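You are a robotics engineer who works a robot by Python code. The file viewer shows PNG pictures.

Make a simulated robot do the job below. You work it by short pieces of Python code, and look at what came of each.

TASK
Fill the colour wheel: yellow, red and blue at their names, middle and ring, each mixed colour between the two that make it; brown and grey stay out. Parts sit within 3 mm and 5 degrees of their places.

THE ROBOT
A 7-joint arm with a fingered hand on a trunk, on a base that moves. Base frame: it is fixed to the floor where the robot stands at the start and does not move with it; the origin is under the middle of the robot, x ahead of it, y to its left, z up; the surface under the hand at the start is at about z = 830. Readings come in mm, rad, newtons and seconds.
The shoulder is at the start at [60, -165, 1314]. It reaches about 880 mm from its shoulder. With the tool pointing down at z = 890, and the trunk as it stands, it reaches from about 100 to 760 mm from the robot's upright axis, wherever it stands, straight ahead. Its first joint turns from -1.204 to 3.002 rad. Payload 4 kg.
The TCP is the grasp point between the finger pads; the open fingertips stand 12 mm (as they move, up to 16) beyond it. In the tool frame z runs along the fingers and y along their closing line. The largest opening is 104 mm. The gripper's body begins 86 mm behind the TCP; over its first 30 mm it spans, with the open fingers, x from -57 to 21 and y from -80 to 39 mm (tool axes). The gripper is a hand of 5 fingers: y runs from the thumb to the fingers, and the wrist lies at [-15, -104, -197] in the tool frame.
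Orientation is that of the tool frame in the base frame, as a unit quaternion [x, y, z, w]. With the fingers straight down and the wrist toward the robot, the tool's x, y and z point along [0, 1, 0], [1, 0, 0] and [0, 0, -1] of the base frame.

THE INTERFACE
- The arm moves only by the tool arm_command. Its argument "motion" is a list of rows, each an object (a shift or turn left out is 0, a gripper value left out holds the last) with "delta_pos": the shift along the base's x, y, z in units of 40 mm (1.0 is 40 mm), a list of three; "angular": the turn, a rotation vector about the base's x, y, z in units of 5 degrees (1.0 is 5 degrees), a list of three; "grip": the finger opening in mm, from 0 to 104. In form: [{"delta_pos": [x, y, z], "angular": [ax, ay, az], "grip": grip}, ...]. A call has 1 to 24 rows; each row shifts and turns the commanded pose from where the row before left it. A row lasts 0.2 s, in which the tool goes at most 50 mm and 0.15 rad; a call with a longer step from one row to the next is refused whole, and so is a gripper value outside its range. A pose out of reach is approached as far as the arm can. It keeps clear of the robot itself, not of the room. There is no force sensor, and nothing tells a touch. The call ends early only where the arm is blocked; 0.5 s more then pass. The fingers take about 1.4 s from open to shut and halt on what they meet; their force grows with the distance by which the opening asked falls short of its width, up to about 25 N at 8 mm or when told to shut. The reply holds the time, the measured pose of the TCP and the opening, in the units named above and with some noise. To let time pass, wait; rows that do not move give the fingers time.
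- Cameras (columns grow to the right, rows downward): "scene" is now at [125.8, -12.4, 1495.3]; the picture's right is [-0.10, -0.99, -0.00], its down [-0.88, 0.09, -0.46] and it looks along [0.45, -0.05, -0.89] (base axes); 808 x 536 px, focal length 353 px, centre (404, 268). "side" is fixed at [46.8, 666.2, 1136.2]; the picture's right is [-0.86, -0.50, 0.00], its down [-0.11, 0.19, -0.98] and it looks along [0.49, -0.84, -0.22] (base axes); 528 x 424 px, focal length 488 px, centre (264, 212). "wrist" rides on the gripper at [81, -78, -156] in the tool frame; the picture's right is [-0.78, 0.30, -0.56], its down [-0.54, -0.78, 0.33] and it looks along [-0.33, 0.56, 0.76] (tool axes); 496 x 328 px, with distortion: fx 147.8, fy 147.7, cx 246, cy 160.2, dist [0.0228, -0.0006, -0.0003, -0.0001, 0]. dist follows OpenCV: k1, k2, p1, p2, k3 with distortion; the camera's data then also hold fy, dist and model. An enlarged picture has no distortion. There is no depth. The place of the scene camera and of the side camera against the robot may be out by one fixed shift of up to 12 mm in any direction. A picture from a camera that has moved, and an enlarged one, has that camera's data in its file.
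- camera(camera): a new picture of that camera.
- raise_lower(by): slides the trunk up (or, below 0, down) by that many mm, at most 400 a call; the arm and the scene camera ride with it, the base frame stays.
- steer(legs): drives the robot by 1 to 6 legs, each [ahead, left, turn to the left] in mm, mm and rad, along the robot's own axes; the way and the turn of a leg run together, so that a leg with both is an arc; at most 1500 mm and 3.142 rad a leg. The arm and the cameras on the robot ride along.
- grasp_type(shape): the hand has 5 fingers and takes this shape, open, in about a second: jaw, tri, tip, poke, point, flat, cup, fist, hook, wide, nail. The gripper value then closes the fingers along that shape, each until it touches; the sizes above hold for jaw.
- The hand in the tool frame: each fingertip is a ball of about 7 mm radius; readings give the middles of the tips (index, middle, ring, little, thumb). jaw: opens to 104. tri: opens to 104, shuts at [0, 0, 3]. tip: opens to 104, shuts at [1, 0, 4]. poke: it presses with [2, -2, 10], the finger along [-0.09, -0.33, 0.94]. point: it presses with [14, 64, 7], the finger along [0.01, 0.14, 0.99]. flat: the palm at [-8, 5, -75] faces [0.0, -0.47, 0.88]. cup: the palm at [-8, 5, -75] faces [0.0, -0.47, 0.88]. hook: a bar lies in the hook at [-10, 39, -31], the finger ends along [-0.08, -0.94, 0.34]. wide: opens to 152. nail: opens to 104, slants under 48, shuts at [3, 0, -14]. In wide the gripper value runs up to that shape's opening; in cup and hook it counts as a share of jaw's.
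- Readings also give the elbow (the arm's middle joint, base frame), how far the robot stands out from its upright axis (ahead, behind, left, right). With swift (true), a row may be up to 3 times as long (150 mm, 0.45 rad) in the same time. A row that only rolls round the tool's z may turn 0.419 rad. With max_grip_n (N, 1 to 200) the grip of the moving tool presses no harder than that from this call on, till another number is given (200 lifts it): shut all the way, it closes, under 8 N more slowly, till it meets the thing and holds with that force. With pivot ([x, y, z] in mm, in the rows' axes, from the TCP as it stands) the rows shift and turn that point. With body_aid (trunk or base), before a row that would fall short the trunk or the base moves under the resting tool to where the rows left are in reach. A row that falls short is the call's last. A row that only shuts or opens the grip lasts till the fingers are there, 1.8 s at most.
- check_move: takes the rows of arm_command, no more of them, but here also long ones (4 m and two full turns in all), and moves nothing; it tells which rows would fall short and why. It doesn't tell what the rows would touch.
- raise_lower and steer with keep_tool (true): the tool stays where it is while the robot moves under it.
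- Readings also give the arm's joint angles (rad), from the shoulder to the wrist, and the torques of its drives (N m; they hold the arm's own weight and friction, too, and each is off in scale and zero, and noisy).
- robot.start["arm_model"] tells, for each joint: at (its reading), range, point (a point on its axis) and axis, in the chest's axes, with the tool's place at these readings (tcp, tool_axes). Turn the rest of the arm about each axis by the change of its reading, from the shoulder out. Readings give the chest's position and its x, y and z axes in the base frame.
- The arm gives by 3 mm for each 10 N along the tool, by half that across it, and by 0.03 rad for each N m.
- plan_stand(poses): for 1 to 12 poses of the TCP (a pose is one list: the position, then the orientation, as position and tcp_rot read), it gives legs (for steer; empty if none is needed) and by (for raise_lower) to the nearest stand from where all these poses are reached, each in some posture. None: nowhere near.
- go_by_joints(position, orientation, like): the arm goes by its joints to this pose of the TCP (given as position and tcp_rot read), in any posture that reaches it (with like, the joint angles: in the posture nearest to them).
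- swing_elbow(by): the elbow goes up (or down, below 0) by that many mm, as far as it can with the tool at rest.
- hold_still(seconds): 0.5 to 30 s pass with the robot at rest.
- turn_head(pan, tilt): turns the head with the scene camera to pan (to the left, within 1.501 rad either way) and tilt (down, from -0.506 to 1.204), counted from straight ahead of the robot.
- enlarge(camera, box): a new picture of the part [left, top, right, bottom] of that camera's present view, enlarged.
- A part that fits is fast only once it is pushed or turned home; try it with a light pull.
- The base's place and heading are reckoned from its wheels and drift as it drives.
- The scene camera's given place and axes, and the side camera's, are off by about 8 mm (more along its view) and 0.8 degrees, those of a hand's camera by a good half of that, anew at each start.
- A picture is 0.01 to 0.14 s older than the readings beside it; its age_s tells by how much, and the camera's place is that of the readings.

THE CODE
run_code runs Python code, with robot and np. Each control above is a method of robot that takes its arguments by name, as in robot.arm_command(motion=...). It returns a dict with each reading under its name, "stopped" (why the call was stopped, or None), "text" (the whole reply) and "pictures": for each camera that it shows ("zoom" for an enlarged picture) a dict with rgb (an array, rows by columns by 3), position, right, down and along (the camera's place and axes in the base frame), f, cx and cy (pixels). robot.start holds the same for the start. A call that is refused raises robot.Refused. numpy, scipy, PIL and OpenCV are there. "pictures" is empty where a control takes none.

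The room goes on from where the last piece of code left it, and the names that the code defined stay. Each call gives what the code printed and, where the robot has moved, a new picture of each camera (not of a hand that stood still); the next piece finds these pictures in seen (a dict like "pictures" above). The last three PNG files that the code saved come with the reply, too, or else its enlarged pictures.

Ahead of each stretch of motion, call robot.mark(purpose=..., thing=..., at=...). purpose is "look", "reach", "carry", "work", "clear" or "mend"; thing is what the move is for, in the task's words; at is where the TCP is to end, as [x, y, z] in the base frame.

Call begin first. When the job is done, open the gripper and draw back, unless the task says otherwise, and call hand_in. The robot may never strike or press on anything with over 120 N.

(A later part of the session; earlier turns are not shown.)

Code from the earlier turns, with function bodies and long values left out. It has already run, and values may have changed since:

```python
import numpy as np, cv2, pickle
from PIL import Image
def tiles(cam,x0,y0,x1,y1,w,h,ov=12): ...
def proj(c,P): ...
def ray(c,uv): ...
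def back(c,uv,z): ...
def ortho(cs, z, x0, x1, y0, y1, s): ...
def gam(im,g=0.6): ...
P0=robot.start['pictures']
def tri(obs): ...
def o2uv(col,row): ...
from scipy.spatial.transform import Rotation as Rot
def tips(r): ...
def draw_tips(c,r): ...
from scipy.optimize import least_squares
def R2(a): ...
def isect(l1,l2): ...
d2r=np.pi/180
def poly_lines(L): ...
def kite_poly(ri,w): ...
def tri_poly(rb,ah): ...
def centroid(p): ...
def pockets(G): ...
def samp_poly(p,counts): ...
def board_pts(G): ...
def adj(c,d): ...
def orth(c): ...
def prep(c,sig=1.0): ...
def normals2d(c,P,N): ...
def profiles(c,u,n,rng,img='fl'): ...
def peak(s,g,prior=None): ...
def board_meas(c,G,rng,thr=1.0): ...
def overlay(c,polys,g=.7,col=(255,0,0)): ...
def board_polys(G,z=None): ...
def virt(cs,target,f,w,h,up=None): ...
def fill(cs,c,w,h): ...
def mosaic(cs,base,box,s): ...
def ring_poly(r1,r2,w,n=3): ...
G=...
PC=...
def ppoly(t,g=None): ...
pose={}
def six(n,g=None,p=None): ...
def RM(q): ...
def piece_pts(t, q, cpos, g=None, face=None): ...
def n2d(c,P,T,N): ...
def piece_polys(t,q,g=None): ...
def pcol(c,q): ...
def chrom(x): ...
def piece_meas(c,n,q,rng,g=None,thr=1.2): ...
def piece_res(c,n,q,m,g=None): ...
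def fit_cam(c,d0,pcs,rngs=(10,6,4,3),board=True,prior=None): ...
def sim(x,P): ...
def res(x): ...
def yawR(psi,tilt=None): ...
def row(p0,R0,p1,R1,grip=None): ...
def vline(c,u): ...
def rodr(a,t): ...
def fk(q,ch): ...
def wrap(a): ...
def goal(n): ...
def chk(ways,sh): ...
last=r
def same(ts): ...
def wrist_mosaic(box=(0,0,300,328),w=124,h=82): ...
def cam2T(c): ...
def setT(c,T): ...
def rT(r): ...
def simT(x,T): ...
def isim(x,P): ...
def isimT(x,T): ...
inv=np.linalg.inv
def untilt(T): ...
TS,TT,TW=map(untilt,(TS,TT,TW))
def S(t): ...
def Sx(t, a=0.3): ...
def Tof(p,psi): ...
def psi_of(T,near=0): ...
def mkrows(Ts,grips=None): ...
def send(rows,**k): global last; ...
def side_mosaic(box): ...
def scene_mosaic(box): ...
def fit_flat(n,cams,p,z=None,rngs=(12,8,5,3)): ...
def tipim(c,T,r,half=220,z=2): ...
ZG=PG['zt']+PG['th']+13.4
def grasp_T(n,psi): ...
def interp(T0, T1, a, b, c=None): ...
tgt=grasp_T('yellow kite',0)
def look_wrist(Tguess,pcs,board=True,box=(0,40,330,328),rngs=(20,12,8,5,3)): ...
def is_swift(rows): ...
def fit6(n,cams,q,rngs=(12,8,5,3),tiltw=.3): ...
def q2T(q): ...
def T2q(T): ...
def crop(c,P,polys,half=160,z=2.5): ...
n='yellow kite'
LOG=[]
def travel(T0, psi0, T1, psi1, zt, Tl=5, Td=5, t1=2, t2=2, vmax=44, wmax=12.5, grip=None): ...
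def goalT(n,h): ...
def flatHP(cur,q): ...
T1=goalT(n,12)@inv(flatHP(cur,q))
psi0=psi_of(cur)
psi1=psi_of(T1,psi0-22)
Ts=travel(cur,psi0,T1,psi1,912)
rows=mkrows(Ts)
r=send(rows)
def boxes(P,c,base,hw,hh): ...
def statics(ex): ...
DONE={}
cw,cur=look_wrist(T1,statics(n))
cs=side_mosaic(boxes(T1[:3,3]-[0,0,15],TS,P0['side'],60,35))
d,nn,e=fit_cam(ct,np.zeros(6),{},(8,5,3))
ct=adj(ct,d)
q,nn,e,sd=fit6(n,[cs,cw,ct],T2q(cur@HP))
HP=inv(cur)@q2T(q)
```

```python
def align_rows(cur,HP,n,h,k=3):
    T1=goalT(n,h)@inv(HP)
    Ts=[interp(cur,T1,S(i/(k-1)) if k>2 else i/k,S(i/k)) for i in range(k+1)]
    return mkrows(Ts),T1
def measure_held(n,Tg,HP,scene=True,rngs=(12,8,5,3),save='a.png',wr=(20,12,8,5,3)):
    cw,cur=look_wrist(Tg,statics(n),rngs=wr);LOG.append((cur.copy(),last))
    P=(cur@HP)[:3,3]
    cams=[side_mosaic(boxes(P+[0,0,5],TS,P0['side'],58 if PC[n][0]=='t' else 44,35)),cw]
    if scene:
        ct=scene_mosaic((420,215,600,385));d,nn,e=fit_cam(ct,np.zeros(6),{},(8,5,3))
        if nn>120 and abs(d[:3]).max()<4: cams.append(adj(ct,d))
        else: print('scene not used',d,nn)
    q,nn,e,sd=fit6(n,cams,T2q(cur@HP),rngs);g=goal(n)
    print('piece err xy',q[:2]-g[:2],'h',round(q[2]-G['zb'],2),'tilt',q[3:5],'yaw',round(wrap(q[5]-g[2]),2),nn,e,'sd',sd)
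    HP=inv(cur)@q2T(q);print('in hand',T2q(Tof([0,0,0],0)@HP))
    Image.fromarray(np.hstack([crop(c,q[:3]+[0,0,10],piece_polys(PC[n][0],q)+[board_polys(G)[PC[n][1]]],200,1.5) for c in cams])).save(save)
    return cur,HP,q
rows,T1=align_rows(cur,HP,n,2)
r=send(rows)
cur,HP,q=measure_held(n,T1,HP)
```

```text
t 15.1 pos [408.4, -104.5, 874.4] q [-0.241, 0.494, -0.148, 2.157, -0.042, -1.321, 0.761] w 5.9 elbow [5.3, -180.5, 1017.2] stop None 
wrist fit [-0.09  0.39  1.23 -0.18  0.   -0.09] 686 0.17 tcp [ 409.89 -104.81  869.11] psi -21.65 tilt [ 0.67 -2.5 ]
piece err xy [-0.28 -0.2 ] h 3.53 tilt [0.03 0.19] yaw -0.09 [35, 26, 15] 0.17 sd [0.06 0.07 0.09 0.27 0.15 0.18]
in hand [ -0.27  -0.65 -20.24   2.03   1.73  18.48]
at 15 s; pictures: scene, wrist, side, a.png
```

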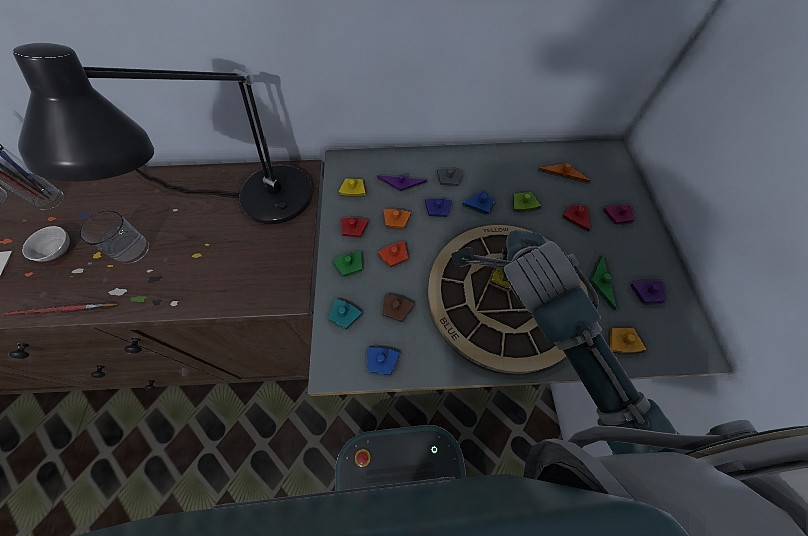

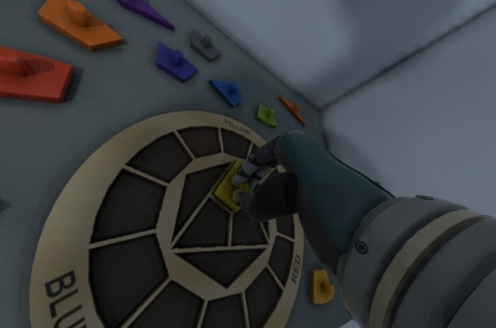

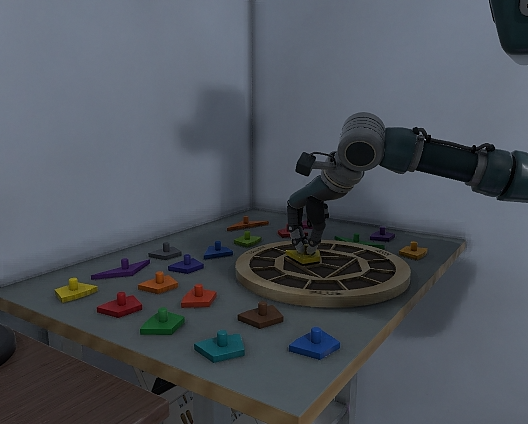

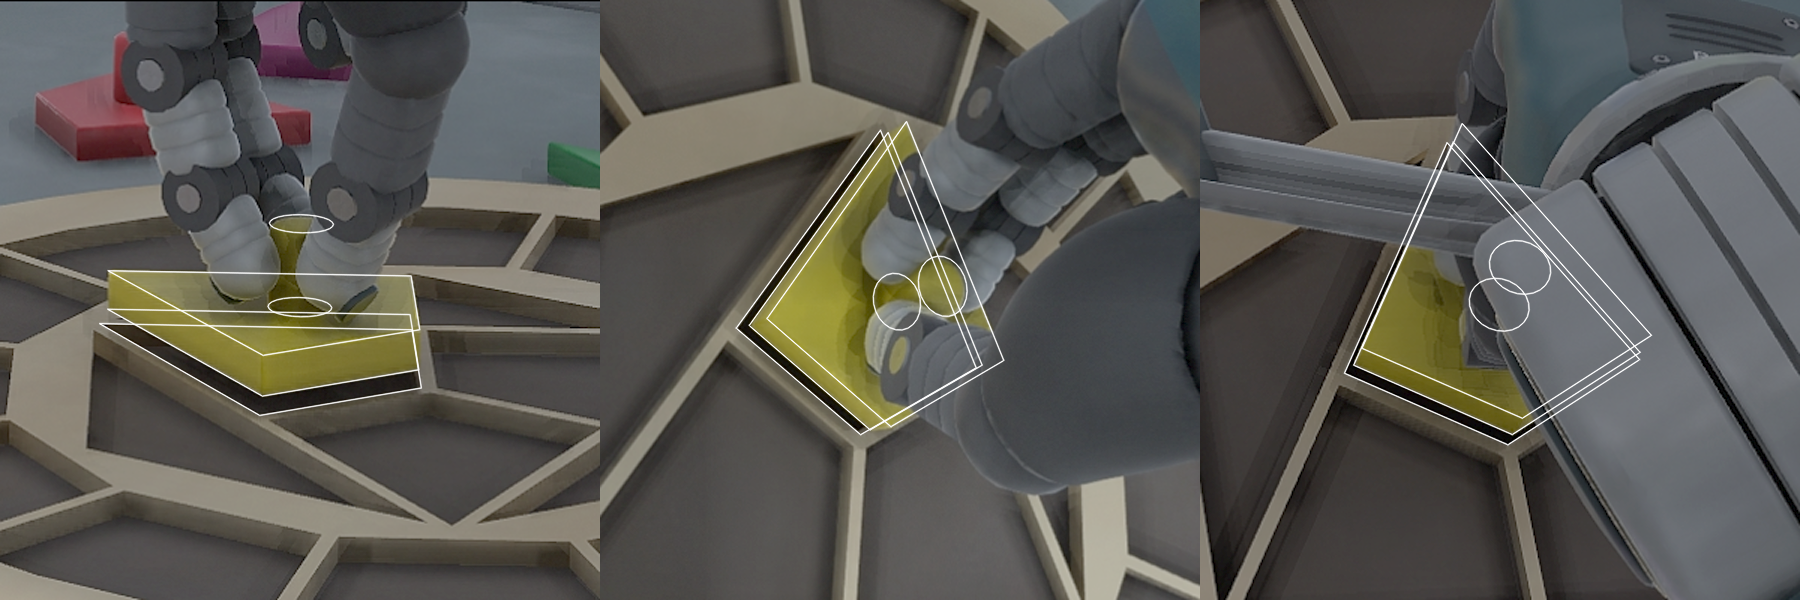

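```python
rows,T1=align_rows(cur,HP,n,-4.9)
r=send(rows)
cur,HP,q=measure_held(n,T1,HP)
```

```text
t 16.1 pos [407.5, -103.7, 865.8] q [-0.253, 0.487, -0.152, 2.138, -0.059, -1.286, 0.768] w 5.9 elbow [5.3, -179.2, 1017.3] stop None 
wrist fit [-1.06  0.53 -0.03  0.01 -0.26 -0.08] 648 0.17 tcp [ 409.6  -104.11  860.84] psi -21.65 tilt [ 1.12 -2.51]
piece err xy [ 0.2  -0.15] h -1.69 tilt [ 2.81 -0.92] yaw -1.12 [30, 29, 12] 0.39 sd [0.09 0.1  0.15 0.41 0.22 0.26]
in hand [  0.64  -1.12 -17.24   4.87   2.15  17.4 ]
at 16 s; pictures: scene, wrist, side, a.png
```

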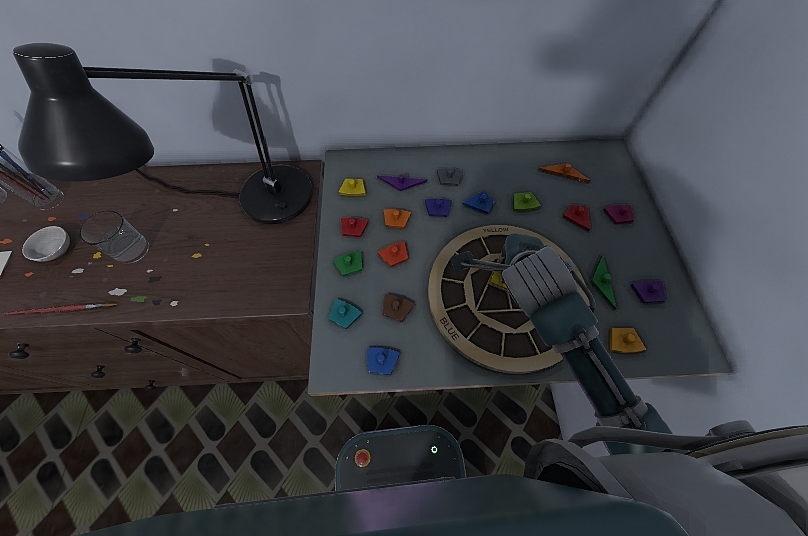

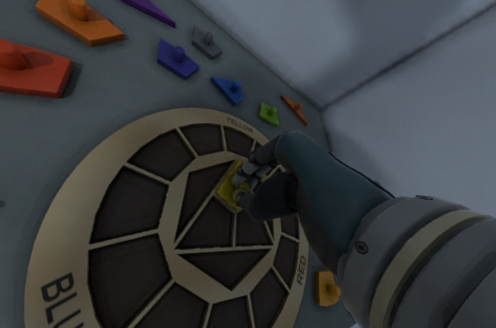

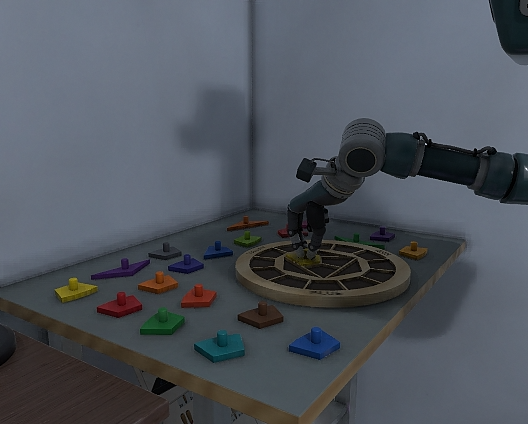

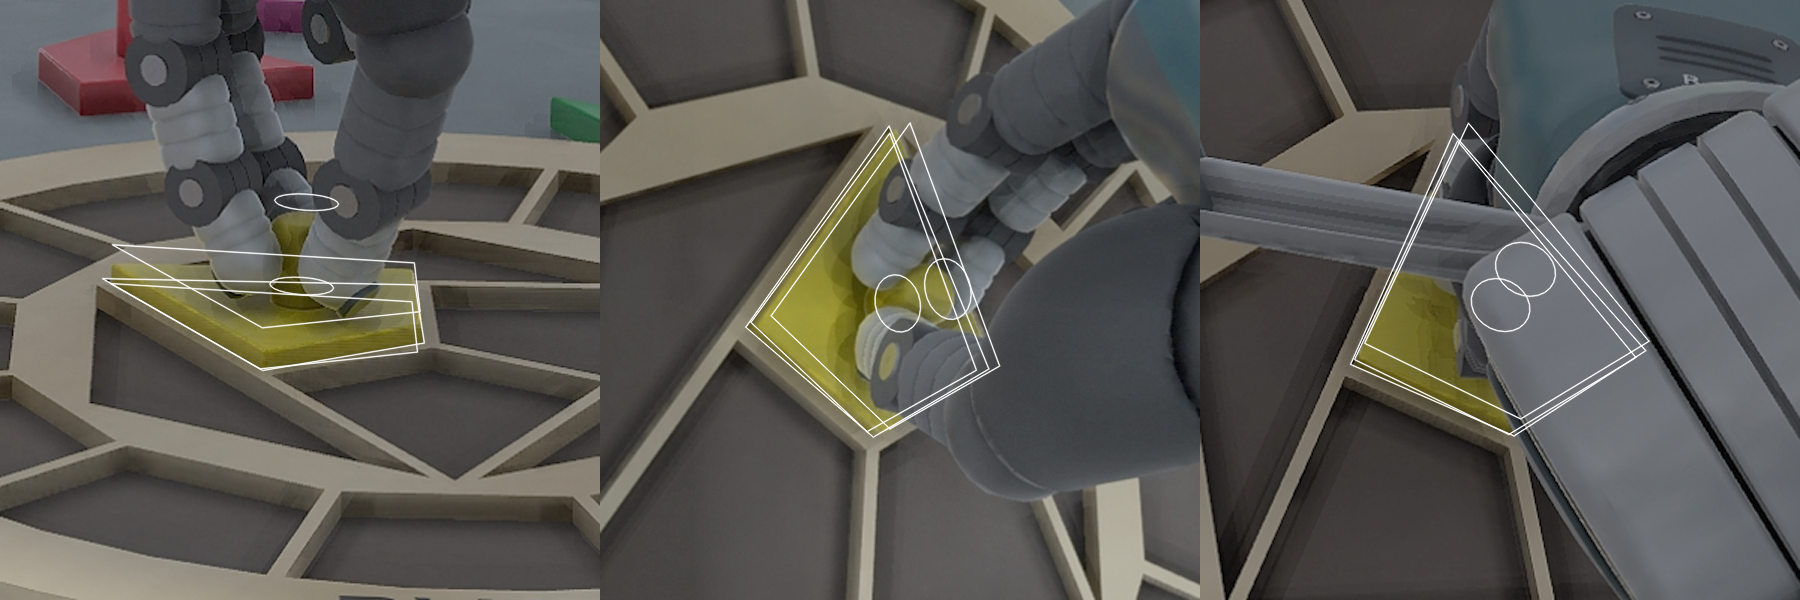

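```python
def seat_fit(n,cams,q,rngs=(8,5,3)):
    q=np.array(q,float);q0=q.copy()
    for rng in rngs:
        ms=[]
        for c in cams:
            i,u,nn,face=piece_meas(c,n,q,rng);keep=np.array([j>=len(face) or not face[j] for j in i],bool)
            ms.append((i[keep],u[keep],nn[keep],face))
        f=least_squares(lambda q:np.r_[np.concatenate([piece_res(c,n,q,m) for c,m in zip(cams,ms)]),(q-q0)*np.array([.3,.3,.2,.4,.4,.2])],q,loss='cauchy',f_scale=max(.6,rng/5));q=f.x
    return q,[len(m[0]) for m in ms],round(float(np.median(abs(f.fun))),2)
def seated(n): return T2q(goalT(n,-4.9))
def top_polys(n,q): p=piece_polys(PC[n][0],q);return [p[1],p[3]]
def check_seat(n,Tg,save='b.png'):
    cw,cur=look_wrist(Tg,{k:v for k,v in statics(n).items() if k not in DONE},rngs=(10,6,4,3));LOG.append((cur.copy(),last))
    q0=seated(n);cams=[side_mosaic(boxes(q0[:3]+[0,0,8],TS,P0['side'],58 if PC[n][0]=='t' else 44,35)),cw]
    q,nn,e=seat_fit(n,cams,q0);d=q-q0;d[5]=wrap(d[5]);print('seat err',d,nn,e)
    Image.fromarray(np.hstack([crop(c,q0[:3]+[0,0,10],top_polys(n,q0),190,2) for c in cams])).save(save)
    return cur,d
cur,d=check_seat(n,cur)
```

```text
wrist fit [-0.01 -0.   -0.   -0.   -0.   -0.  ] 647 0.18 tcp [ 409.6  -104.11  860.83] psi -21.65 tilt [ 1.12 -2.51]
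seat err [ 0.22 -1.61 -0.95 -0.03 -1.05 -0.21] [14, 7] 0.33
at 16 s; pictures: b.png
```

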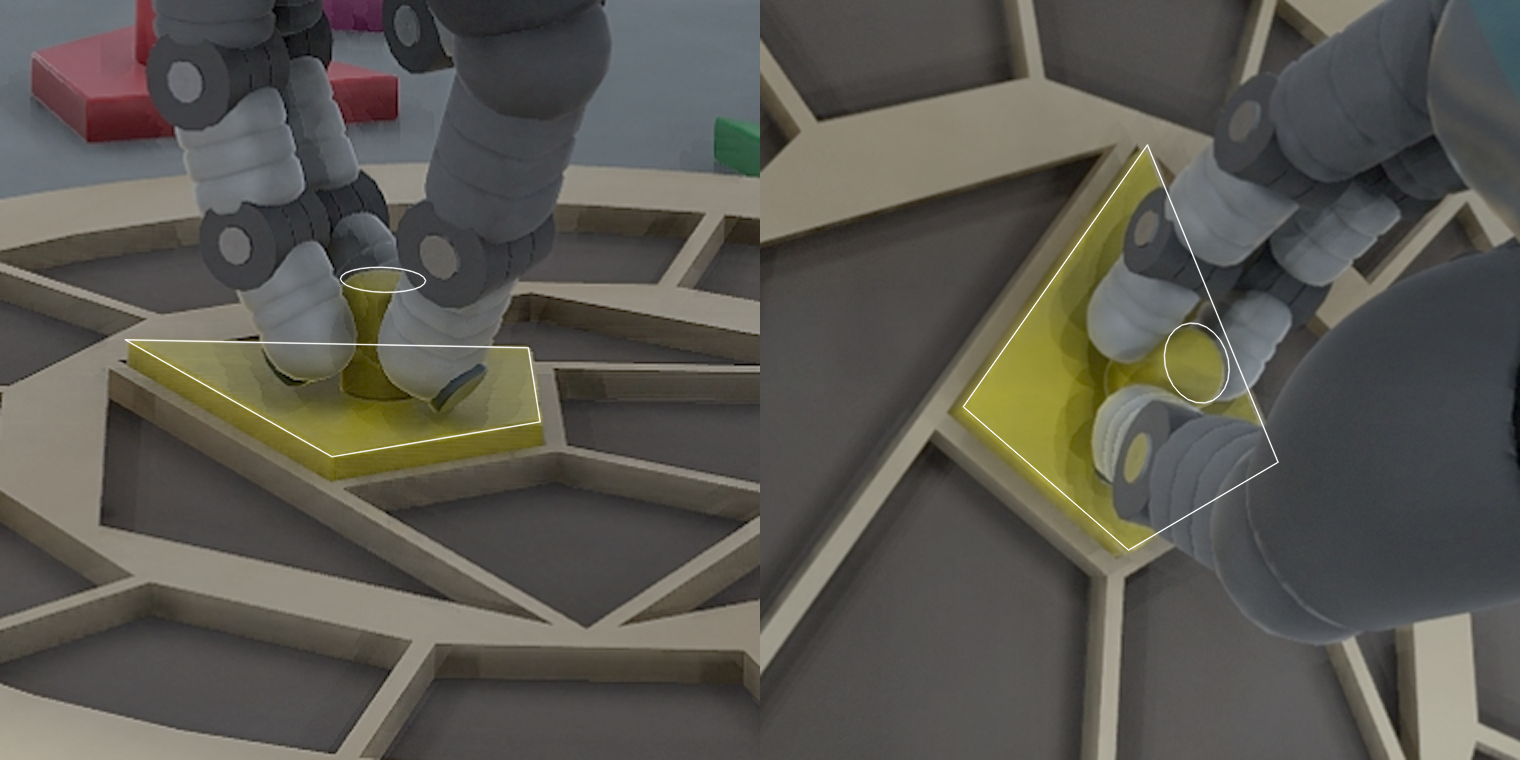

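```python
def label(n): return n.replace(' kite',' middle piece') if 'kite' in n else n if 'triangle' in n else n+' ring piece'
def fl(p): return [round(float(v),1) for v in p]
def release(n,cur):
    robot.mark(purpose='clear',thing=label(n),at=fl(cur[:3,3]))
    send([dict(grip=28)]);DONE[n]=seated(n)
ZH=869.
def reach_plan(n,cur,psi0,psi1):
    T1=grasp_T(n,psi1);T1[2,3]=ZH
    Ts=travel(cur,psi0,T1,psi1,903,Tl=4,Td=5,t1=2,t2=1)
    return mkrows(Ts,[28 if i<4 else 35 for i in range(len(Ts))]),T1
def look_pick(n,T1,save='a.png'):
    cw,cur=look_wrist(T1,{k:v for k,v in statics(n).items() if k not in DONE});LOG.append((cur.copy(),last))
    q=six(n);cams=[side_mosaic(boxes(q[:3]+[0,0,25],TS,P0['side'],58 if PC[n][0]=='t' else 44,35)),cw]
    p,nn,e=fit_flat(n,cams,pose[n],rngs=(8,5,3));print(n,'moved by',p-pose[n],nn,e,'tcp off',cur[:3,3]-T1[:3,3])
    ok=np.sum(nn)>45 and e<.6 and np.linalg.norm((p-pose[n])[:2])<2
    Image.fromarray(np.hstack([crop(c,q[:3]+[0,0,20],piece_polys(PC[n][0],q),200,1.5) for c in cams])).save(save)
    if ok: pose[n]=p
    return cur,ok
def reach(n,cur,psi0,psi1):
    rows,T1=reach_plan(n,cur,psi0,psi1);c=robot.check_move(motion=rows)
    assert 'would fall short' not in c,c['text']
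    robot.mark(purpose='reach',thing=label(n),at=fl(np.r_[T1[:2,3],ZG]));send(rows)
    return look_pick(n,T1)
release(n,cur)
n='red kite';cur,ok=reach(n,cur,psi_of(cur),-22);print(ok)
def view_board(save='b.png',top=True):
    cs=side_mosaic((232,222,415,305))
    Image.fromarray(overlay(cs,sum([top_polys(k,q) for k,q in DONE.items()],[]) if top else [],.6,(255,255,255))).save(save);return cs
cs=view_board();print(seat_fit('yellow kite',[cs],seated('yellow kite'))[0]-seated('yellow kite'))
```

```text
t 17.8 pos [407.4, -103.8, 865.8] q [-0.253, 0.487, -0.152, 2.138, -0.059, -1.288, 0.768] w 30.1 elbow [5.3, -179.2, 1017.3] stop None 
t 20.6 pos [550.3, -306.0, 872.1] q [0.19, 0.7, -0.012, 1.44, 0.478, -1.038, 0.356] w 36.0 elbow [128.6, -239.3, 1064.9] stop None 
wrist fit [ 4.28 -1.86 -0.82  0.15  0.02  0.1 ] 187 0.23 tcp [ 554.65 -308.4   867.89] psi -21.9 tilt [-0.02  0.15]
red kite moved by [-0.04 -0.17  0.11] [51, 39] 0.2 tcp off [ 4.4  -1.36 -1.11]
True
[-0.6  -0.42  0.03 -0.25  0.04 -0.4 ]
at 21 s; pictures: scene, wrist, side, a.png, b.png
```

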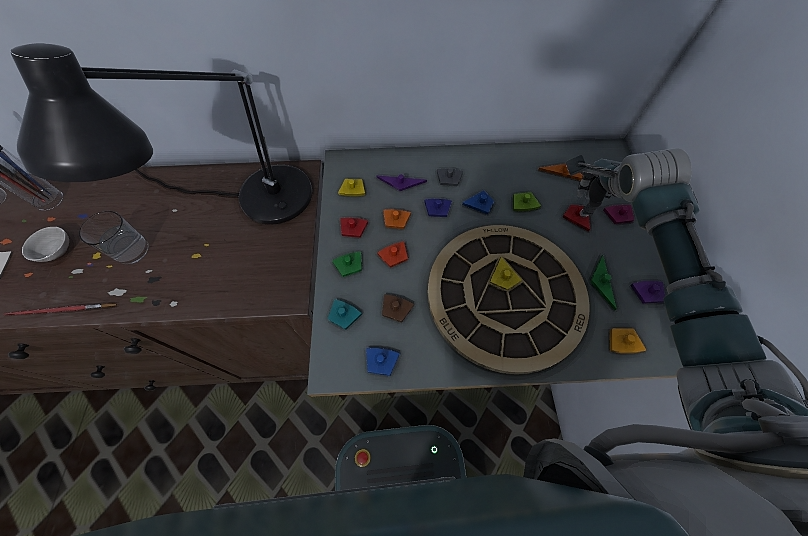

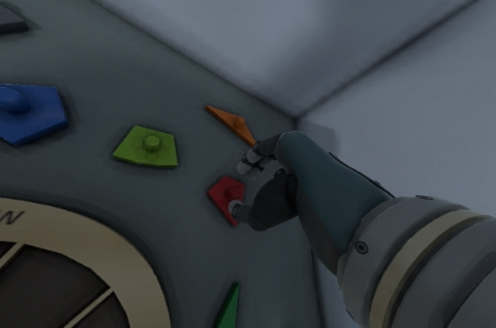

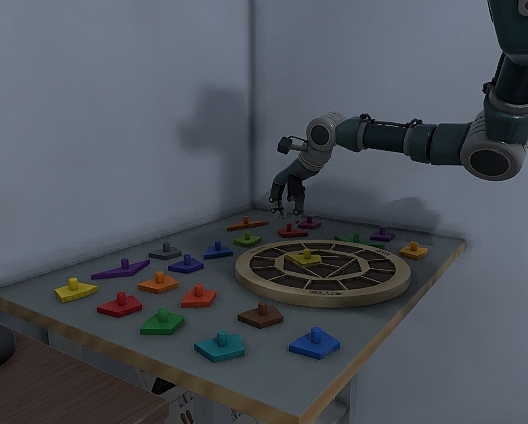

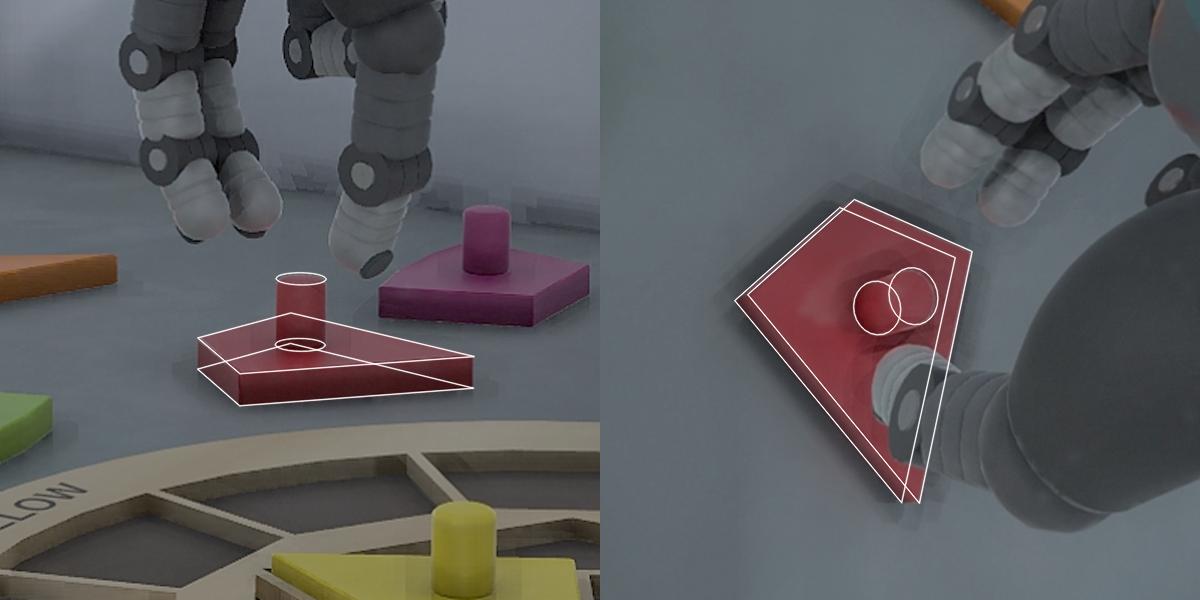

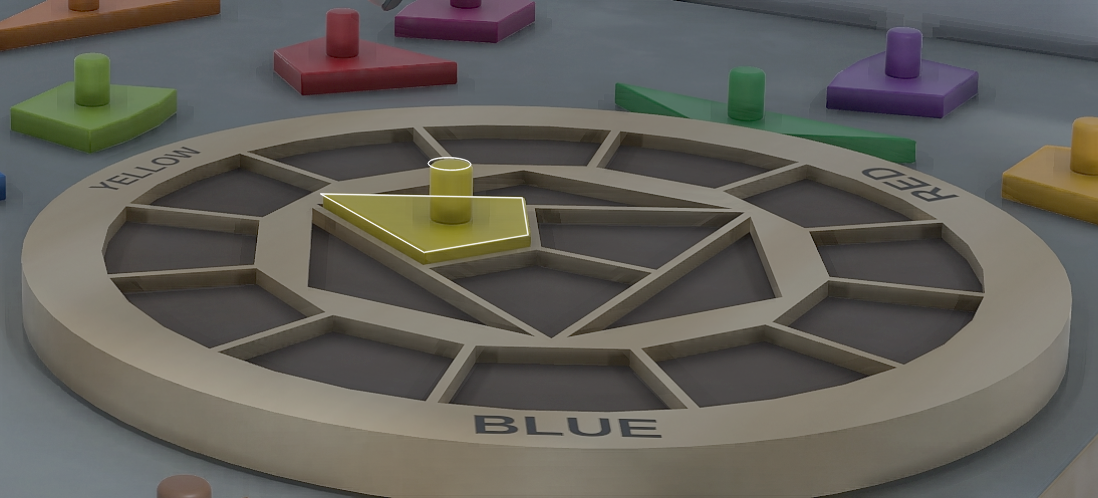

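```python
KT=np.array([-.3,.4,0])
def grab(n,cur,save='a.png',force=10):
    psi=psi_of(cur);T1=grasp_T(n,psi)
    Ts=[interp(cur,T1,S(i/2),S(i/3)) for i in range(4)]
    rows=mkrows(Ts,[35,35,30,26])+[dict(grip=0)]
    send(rows,max_grip_n=force);print(np.array(last['fingertips'])[[0,1,4]].tolist())
    cw,cur=look_wrist(T1,{k:v for k,v in statics(n).items() if k not in DONE},rngs=(12,8,5,3));LOG.append((cur.copy(),last))
    q0=six(n);cams=[side_mosaic(boxes(q0[:3]+[0,0,10],TS,P0['side'],58 if PC[n][0]=='t' else 44,35)),cw]
    q,nn,e,sd=fit6(n,cams,q0,(16,12,8,5,3));print('gripped',q-q0,nn,e,'tcp off',cur[:3,3]-T1[:3,3]);HP=inv(cur)@q2T(q)
    print('in hand',T2q(Tof([0,0,0],0)@HP))
    Image.fromarray(np.hstack([crop(c,q[:3]+[0,0,10],piece_polys(PC[n][0],q),200,1.5) for c in cams])).save(save)
    ok=np.sum(nn)>30 and e<.6 and 2<last['gripper_width']<14 and np.hypot(q[3],q[4])<6
    return cur,HP,ok
def carry(n,cur,HP,psi0,turn,h=7,save='b.png'):
    T1=goalT(n,h)@inv(HP);psi0=psi_of(cur,psi0);psi1=psi_of(T1,psi0+turn)
    Ts=travel(cur,psi0,T1,psi1,912);rows=mkrows(Ts);c=robot.check_move(motion=rows)
    assert 'would fall short' not in c,c['text']
    robot.mark(purpose='carry',thing=label(n),at=fl(T1[:3,3]-[0,0,h+4.9]));send(rows)
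    cur,HP,q=measure_held(n,T1,HP,save=save);return cur,HP,q,psi1
cur,HP,ok=grab(n,cur)
if ok: cur,HP,q,PSI=carry(n,cur,HP,-22,41)
```

```text
t 23.0 pos [546.4, -305.9, 854.3] q [0.173, 0.684, -0.016, 1.41, 0.468, -0.993, 0.349] w 4.1 elbow [126.4, -236.7, 1054.7] stop None 
[[10.0, 7.4, 3.8], [-9.3, 6.6, 4.0], [-0.8, -11.6, 2.9]]
wrist fit [-0.38 -2.11  1.12  0.11 -0.    0.01] 170 0.2 tcp [ 550.52 -308.95  849.22] psi -21.89 tilt [0.   0.11]
gripped [-0.34 -0.66  0.24  0.   -0.12  1.66] [36, 31] 0.19 tcp off [-0.35 -1.79  0.93]
in hand [   0.      0.71  -22.49   -0.06   -0.15 -140.48]
t 25.9 pos [359.7, -127.9, 879.3] q [-0.52, 0.798, 0.099, 2.168, 0.693, -0.913, 0.063] w 4.1 elbow [-37.7, -267.9, 1097.9] stop None 
wrist fit [-3.36  3.43  0.44  0.09 -0.01 -0.15] 794 0.22 tcp [ 360.3  -126.77  875.23] psi 17.22 tilt [-0.15  0.1 ]
piece err xy [-3.59  3.75] h 7.99 tilt [-1.93  2.65] yaw -2.04 [33, 30, 24] 0.19 sd [0.06 0.05 0.09 0.16 0.31 0.15]
in hand [  -0.04    1.01  -21.87   -1.2     2.99 -142.38]
at 26 s; pictures: scene, wrist, side, a.png, b.png
```

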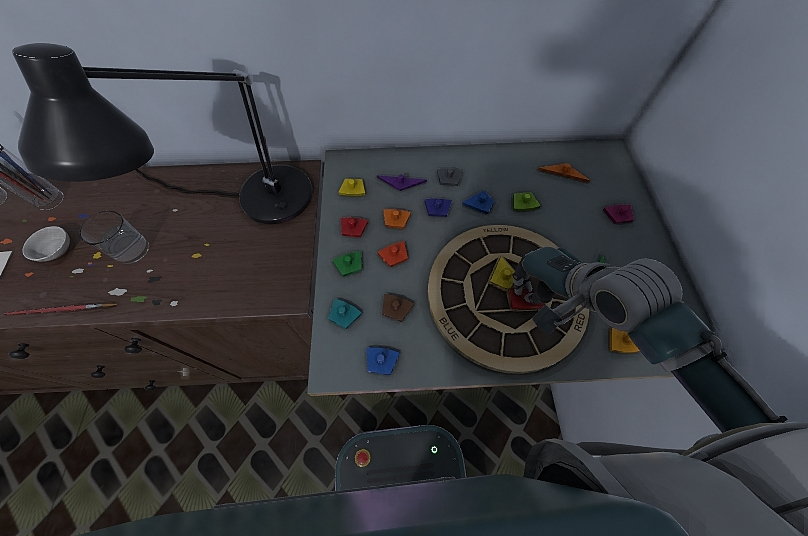

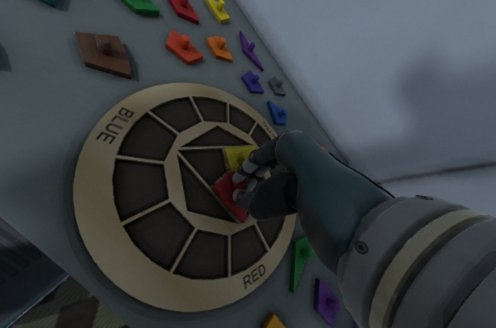

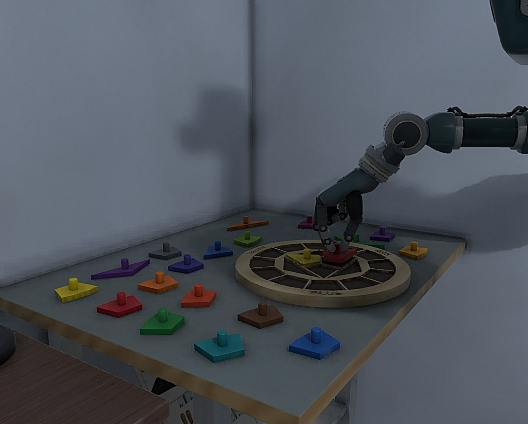

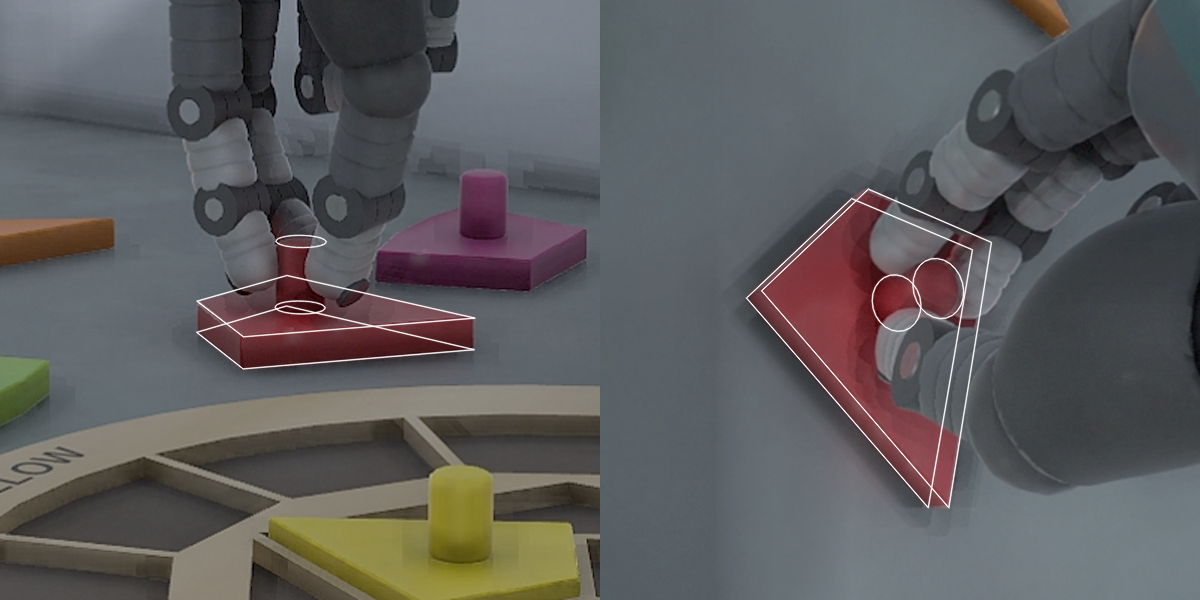

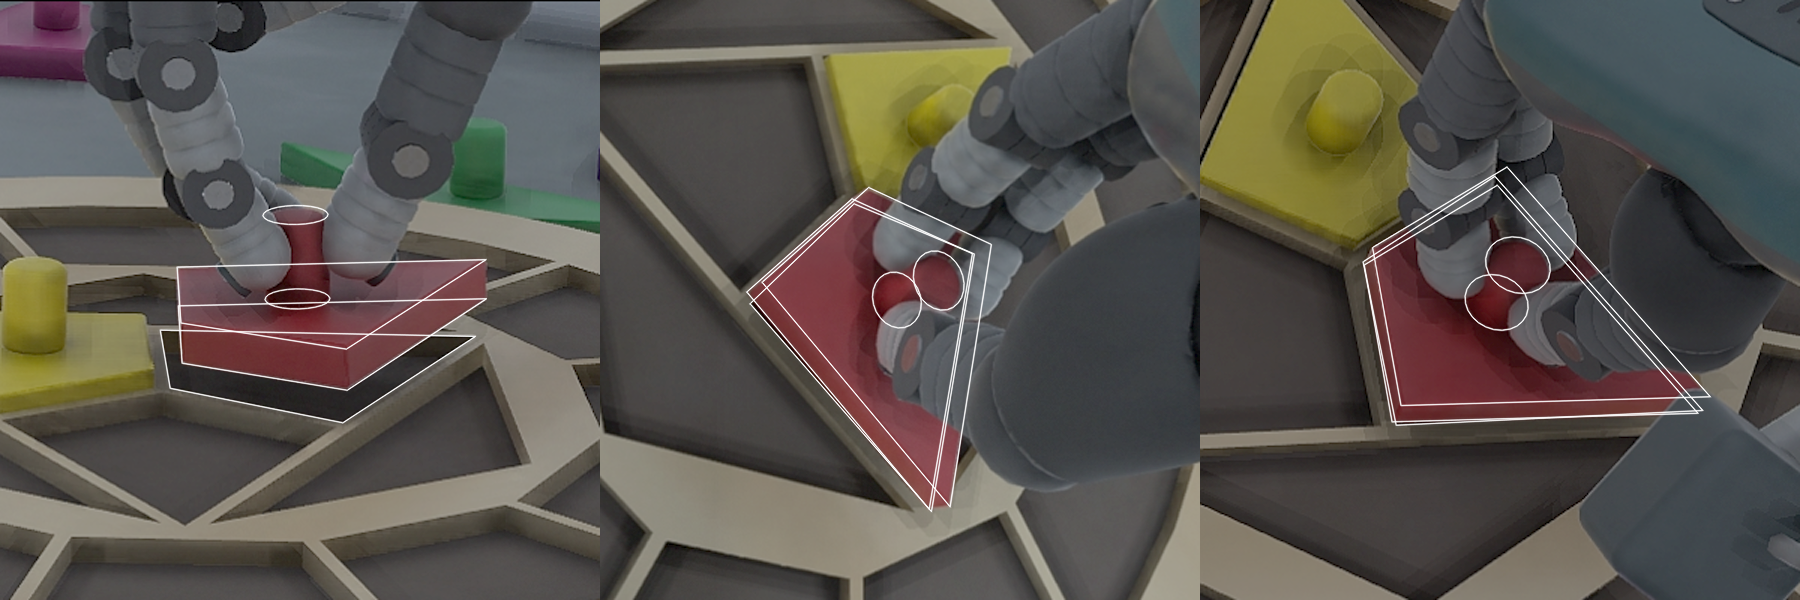

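```python
def margin(n,q):
    # least gap between the piece's lower outline and the pocket's walls
    a=piece_polys(PC[n][0],q)[0][:,:2];b=board_polys(G)[PC[n][1]][:,:2];m=9
    for i in range(len(b)):
        e=b[(i+1)%len(b)]-b[i];nn=np.array([e[1],-e[0]])/np.linalg.norm(e);m=min(m,-((a-b[i])@nn).max())
    return m
def lineup(n,cur,HP,h=2.2):
    rows,T1=align_rows(cur,HP,n,h);send(rows)
    cur,HP,q=measure_held(n,T1,HP,wr=(10,6,4,3),rngs=(8,5,3));print('margin',round(margin(n,q),2));return cur,HP,q
def insert(n,cur,HP,q):
    T1=goalT(n,-4.9)@inv(HP);big=margin(n,q)<.2
    sh=[(1,.1),(1,.5),(1,.9),(1,1)] if big else [(.8,.25),(1,.75),(1,1)]
    send(mkrows([cur]+[interp(cur,T1,a,b) for a,b in sh]))
    return check_seat(n,T1)
cur,HP,q=lineup(n,cur,HP)
if margin(n,q)>-.6: cur,d=insert(n,cur,HP,q)
```

```text
t 26.9 pos [360.3, -131.2, 874.1] q [-0.56, 0.819, 0.115, 2.128, 0.771, -0.791, -0.023] w 4.1 elbow [-47.7, -275.1, 1107.6] stop None 
wrist fit [-1.04  0.52 -0.38 -0.3  -0.18  0.12] 804 0.19 tcp [ 362.49 -131.37  869.57] psi 19.38 tilt [2.6  1.82]
piece err xy [-0.15 -0.47] h 1.48 tilt [-0.08 -0.12] yaw -0.01 [36, 30, 25] 0.15 sd [0.06 0.07 0.09 0.19 0.32 0.16]
in hand [   0.05    0.67  -22.77   -0.98    2.97 -142.52]
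margin 0.4
t 27.8 pos [361.9, -131.2, 868.3] q [-0.555, 0.812, 0.101, 2.11, 0.766, -0.778, -0.031] w 4.1 elbow [-42.0, -269.3, 1103.3] stop None 
wrist fit [-0.45 -0.36 -0.49 -0.08 -0.13 -0.01] 746 0.17 tcp [ 362.58 -131.54  862.99] psi 19.38 tilt [2.6  1.83]
seat err [-1.02 -1.56 -0.7  -0.27  5.83 -1.44] [8, 9] 0.29
at 28 s; pictures: scene, wrist, side, a.png, b.png
```

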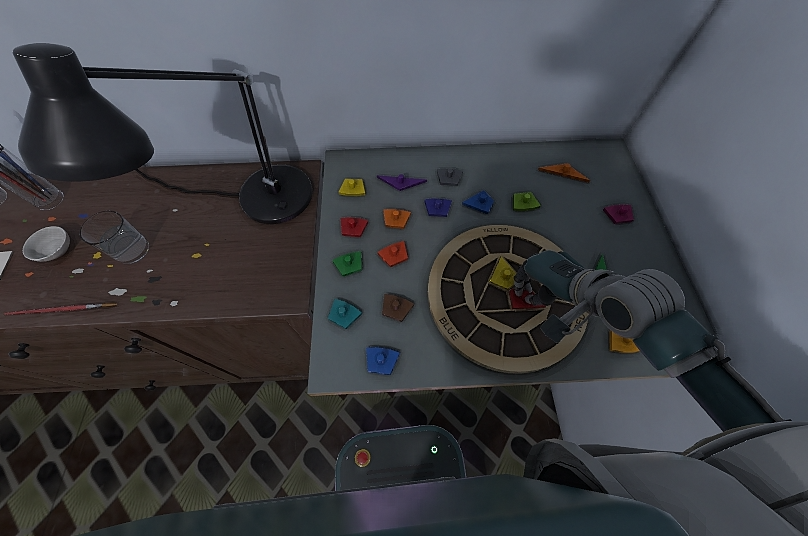

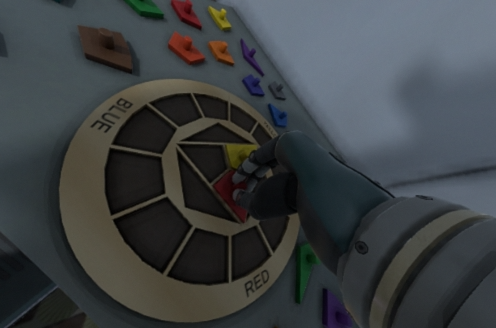

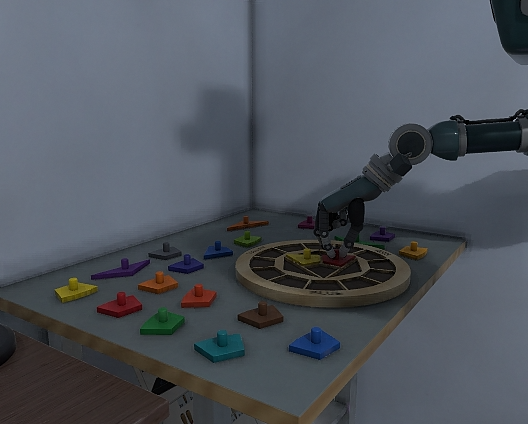

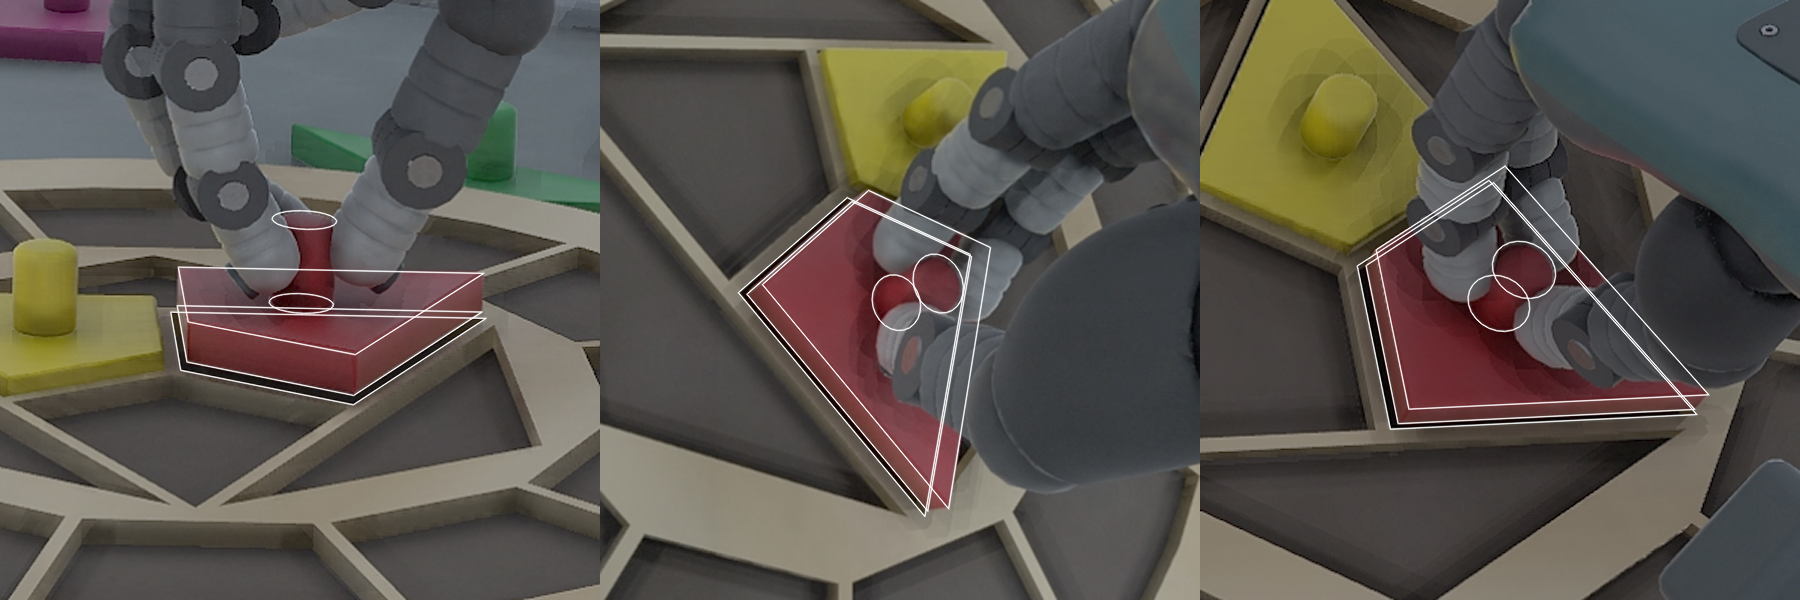

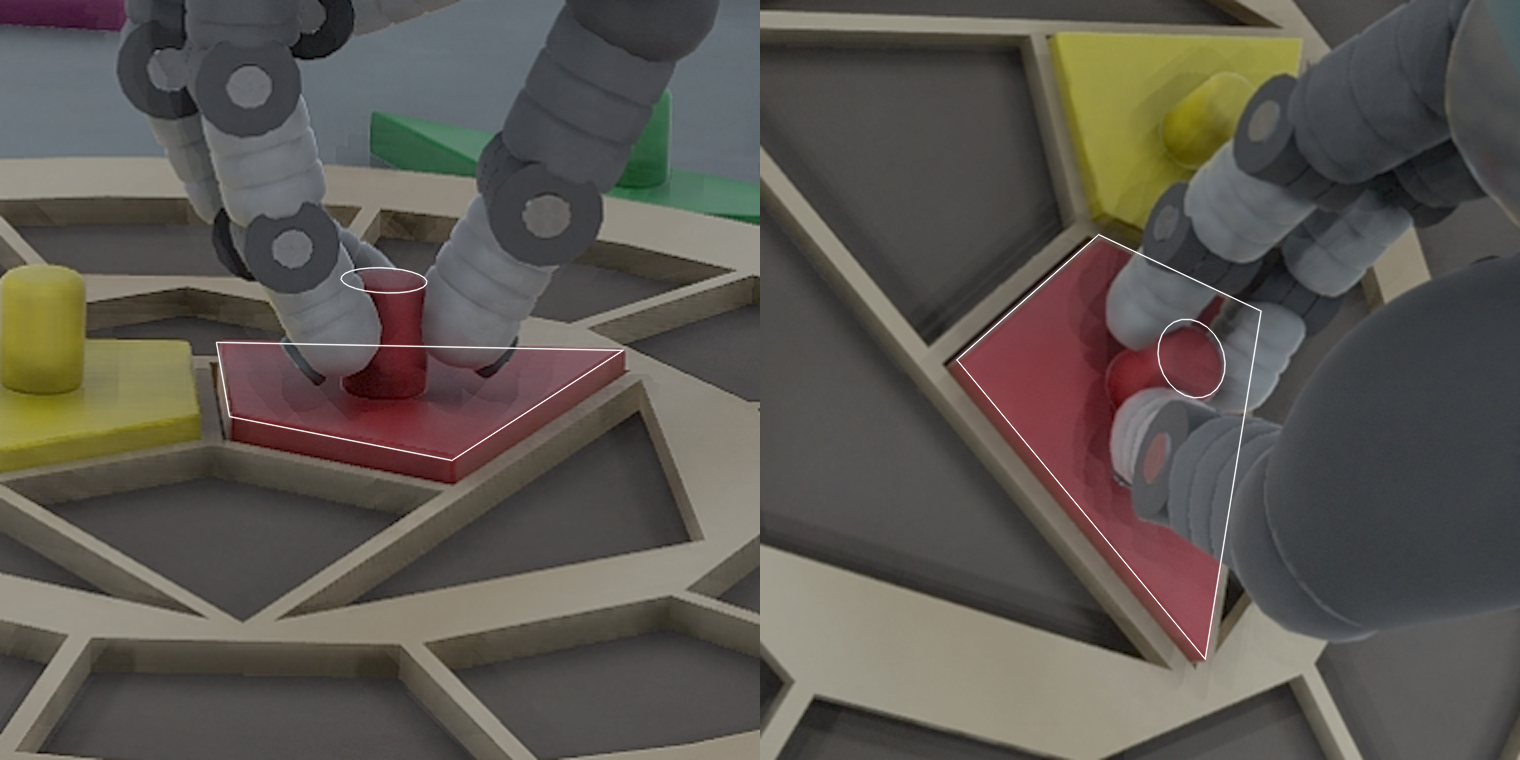

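```python
GAIN=.985
_travel=travel
def travel(T0,psi0,T1,psi1,zt,**k):
    T1=T1.copy();T1[:2,3]=T0[:2,3]+(T1[:2,3]-T0[:2,3])*GAIN
    return _travel(T0,psi0,T1,psi1,zt,**k)
def fetch(prev,n,psi_pick,turn=None):
    global cur,HP,q,PSI
    if prev: release(prev,cur)
    cur,ok=reach(n,cur,psi_of(cur,PSI),psi_pick);PSI=psi_pick
    if not ok: print('STOP at hover');return False
    return take(n,turn)
def take(n,turn=None):
    global cur,HP,q,PSI
    cur,HP,ok=grab(n,cur)
    if not ok: print('STOP after grip');return False
    if turn is None: turn=wrap(goal(n)[2]-pose[n][2])
    cur,HP,q,PSI=carry(n,cur,HP,PSI,turn);return True
def place(n):
    global cur,HP,q
    g=goal(n)
    cur,HP,q=lineup(n,cur,HP)
    if margin(n,q)>-.6 and np.hypot(q[3],q[4])<1.5: cur,d=insert(n,cur,HP,q);return True
    print('STOP over rim');return False
def check_seat(n,Tg,save='c.png'):
    cw,cur=look_wrist(Tg,{k:v for k,v in statics(n).items() if k not in DONE},rngs=(10,6,4,3));LOG.append((cur.copy(),last))
    q0=seated(n);cams=[side_mosaic(boxes(q0[:3]+[0,0,8],TS,P0['side'],58 if PC[n][0]=='t' else 44,35)),cw]
    print('tcp off',cur[:3,3]-Tg[:3,3])
    Image.fromarray(np.hstack([crop(c,q0[:3]+[0,0,10],top_polys(n,q0),190,2) for c in cams])).save(save)
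    return cur,None
n='blue kite';ok=fetch('red kite',n,5)
```

```text
t 29.5 pos [361.9, -131.2, 868.2] q [-0.555, 0.812, 0.101, 2.11, 0.766, -0.778, -0.031] w 28.9 elbow [-47.1, -270.0, 1106.0] stop None 
t 32.1 pos [602.1, -101.0, 873.0] q [0.375, 0.527, -0.319, 1.494, 0.503, -1.073, 0.162] w 35.6 elbow [185.2, -188.0, 1043.6] stop None 
wrist fit [ 0.56  0.85 -0.33  0.16  0.2   0.22] 292 0.32 tcp [ 607.48 -101.62  868.17] psi 5.22 tilt [-0.2   0.16]
blue kite moved by [ 0.24 -0.19 -0.07] [48, 42] 0.22 tcp off [ 0.27  1.63 -0.83]
t 34.4 pos [602.6, -105.0, 854.2] q [0.363, 0.517, -0.323, 1.449, 0.499, -1.021, 0.145] w 4.2 elbow [183.2, -184.1, 1040.0] stop None 
[[9.4, 5.8, 3.7], [-8.5, 9.4, 4.3], [0.1, -11.6, 3.4]]
wrist fit [ 0.25 -1.05  0.86  0.18  0.15  0.  ] 279 0.31 tcp [ 607.3  -104.    848.72] psi 5.22 tilt [-0.15  0.18]
gripped [-1.57 -1.62 -0.36  0.08  1.42 -0.53] [36, 31] 0.29 tcp off [-0.16 -0.56  0.42]
in hand [ -1.05  -1.3  -22.58   0.02   1.28  81.73]
t 37.2 pos [366.9, -77.3, 879.4] q [-0.389, 0.895, -0.087, 2.145, 0.852, -0.853, -0.157] w 3.9 elbow [-4.8, -286.4, 1107.8] stop None 
wrist fit [ 0.55  0.31 -0.36 -0.05 -0.04 -0.35] 860 0.2 tcp [366.55 -76.69 874.69] psi 34.81 tilt [1.1  0.66]
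piece err xy [0.26 0.15] h 8.03 tilt [-0.84  1.27] yaw -7.34 [39, 26, 25] 0.21 sd [0.07 0.09 0.06 0.2  0.19 0.18]
in hand [ -0.85  -0.58 -21.27   0.12   2.8   74.74]
at 37 s; pictures: scene, wrist, side, a.png, b.png
```

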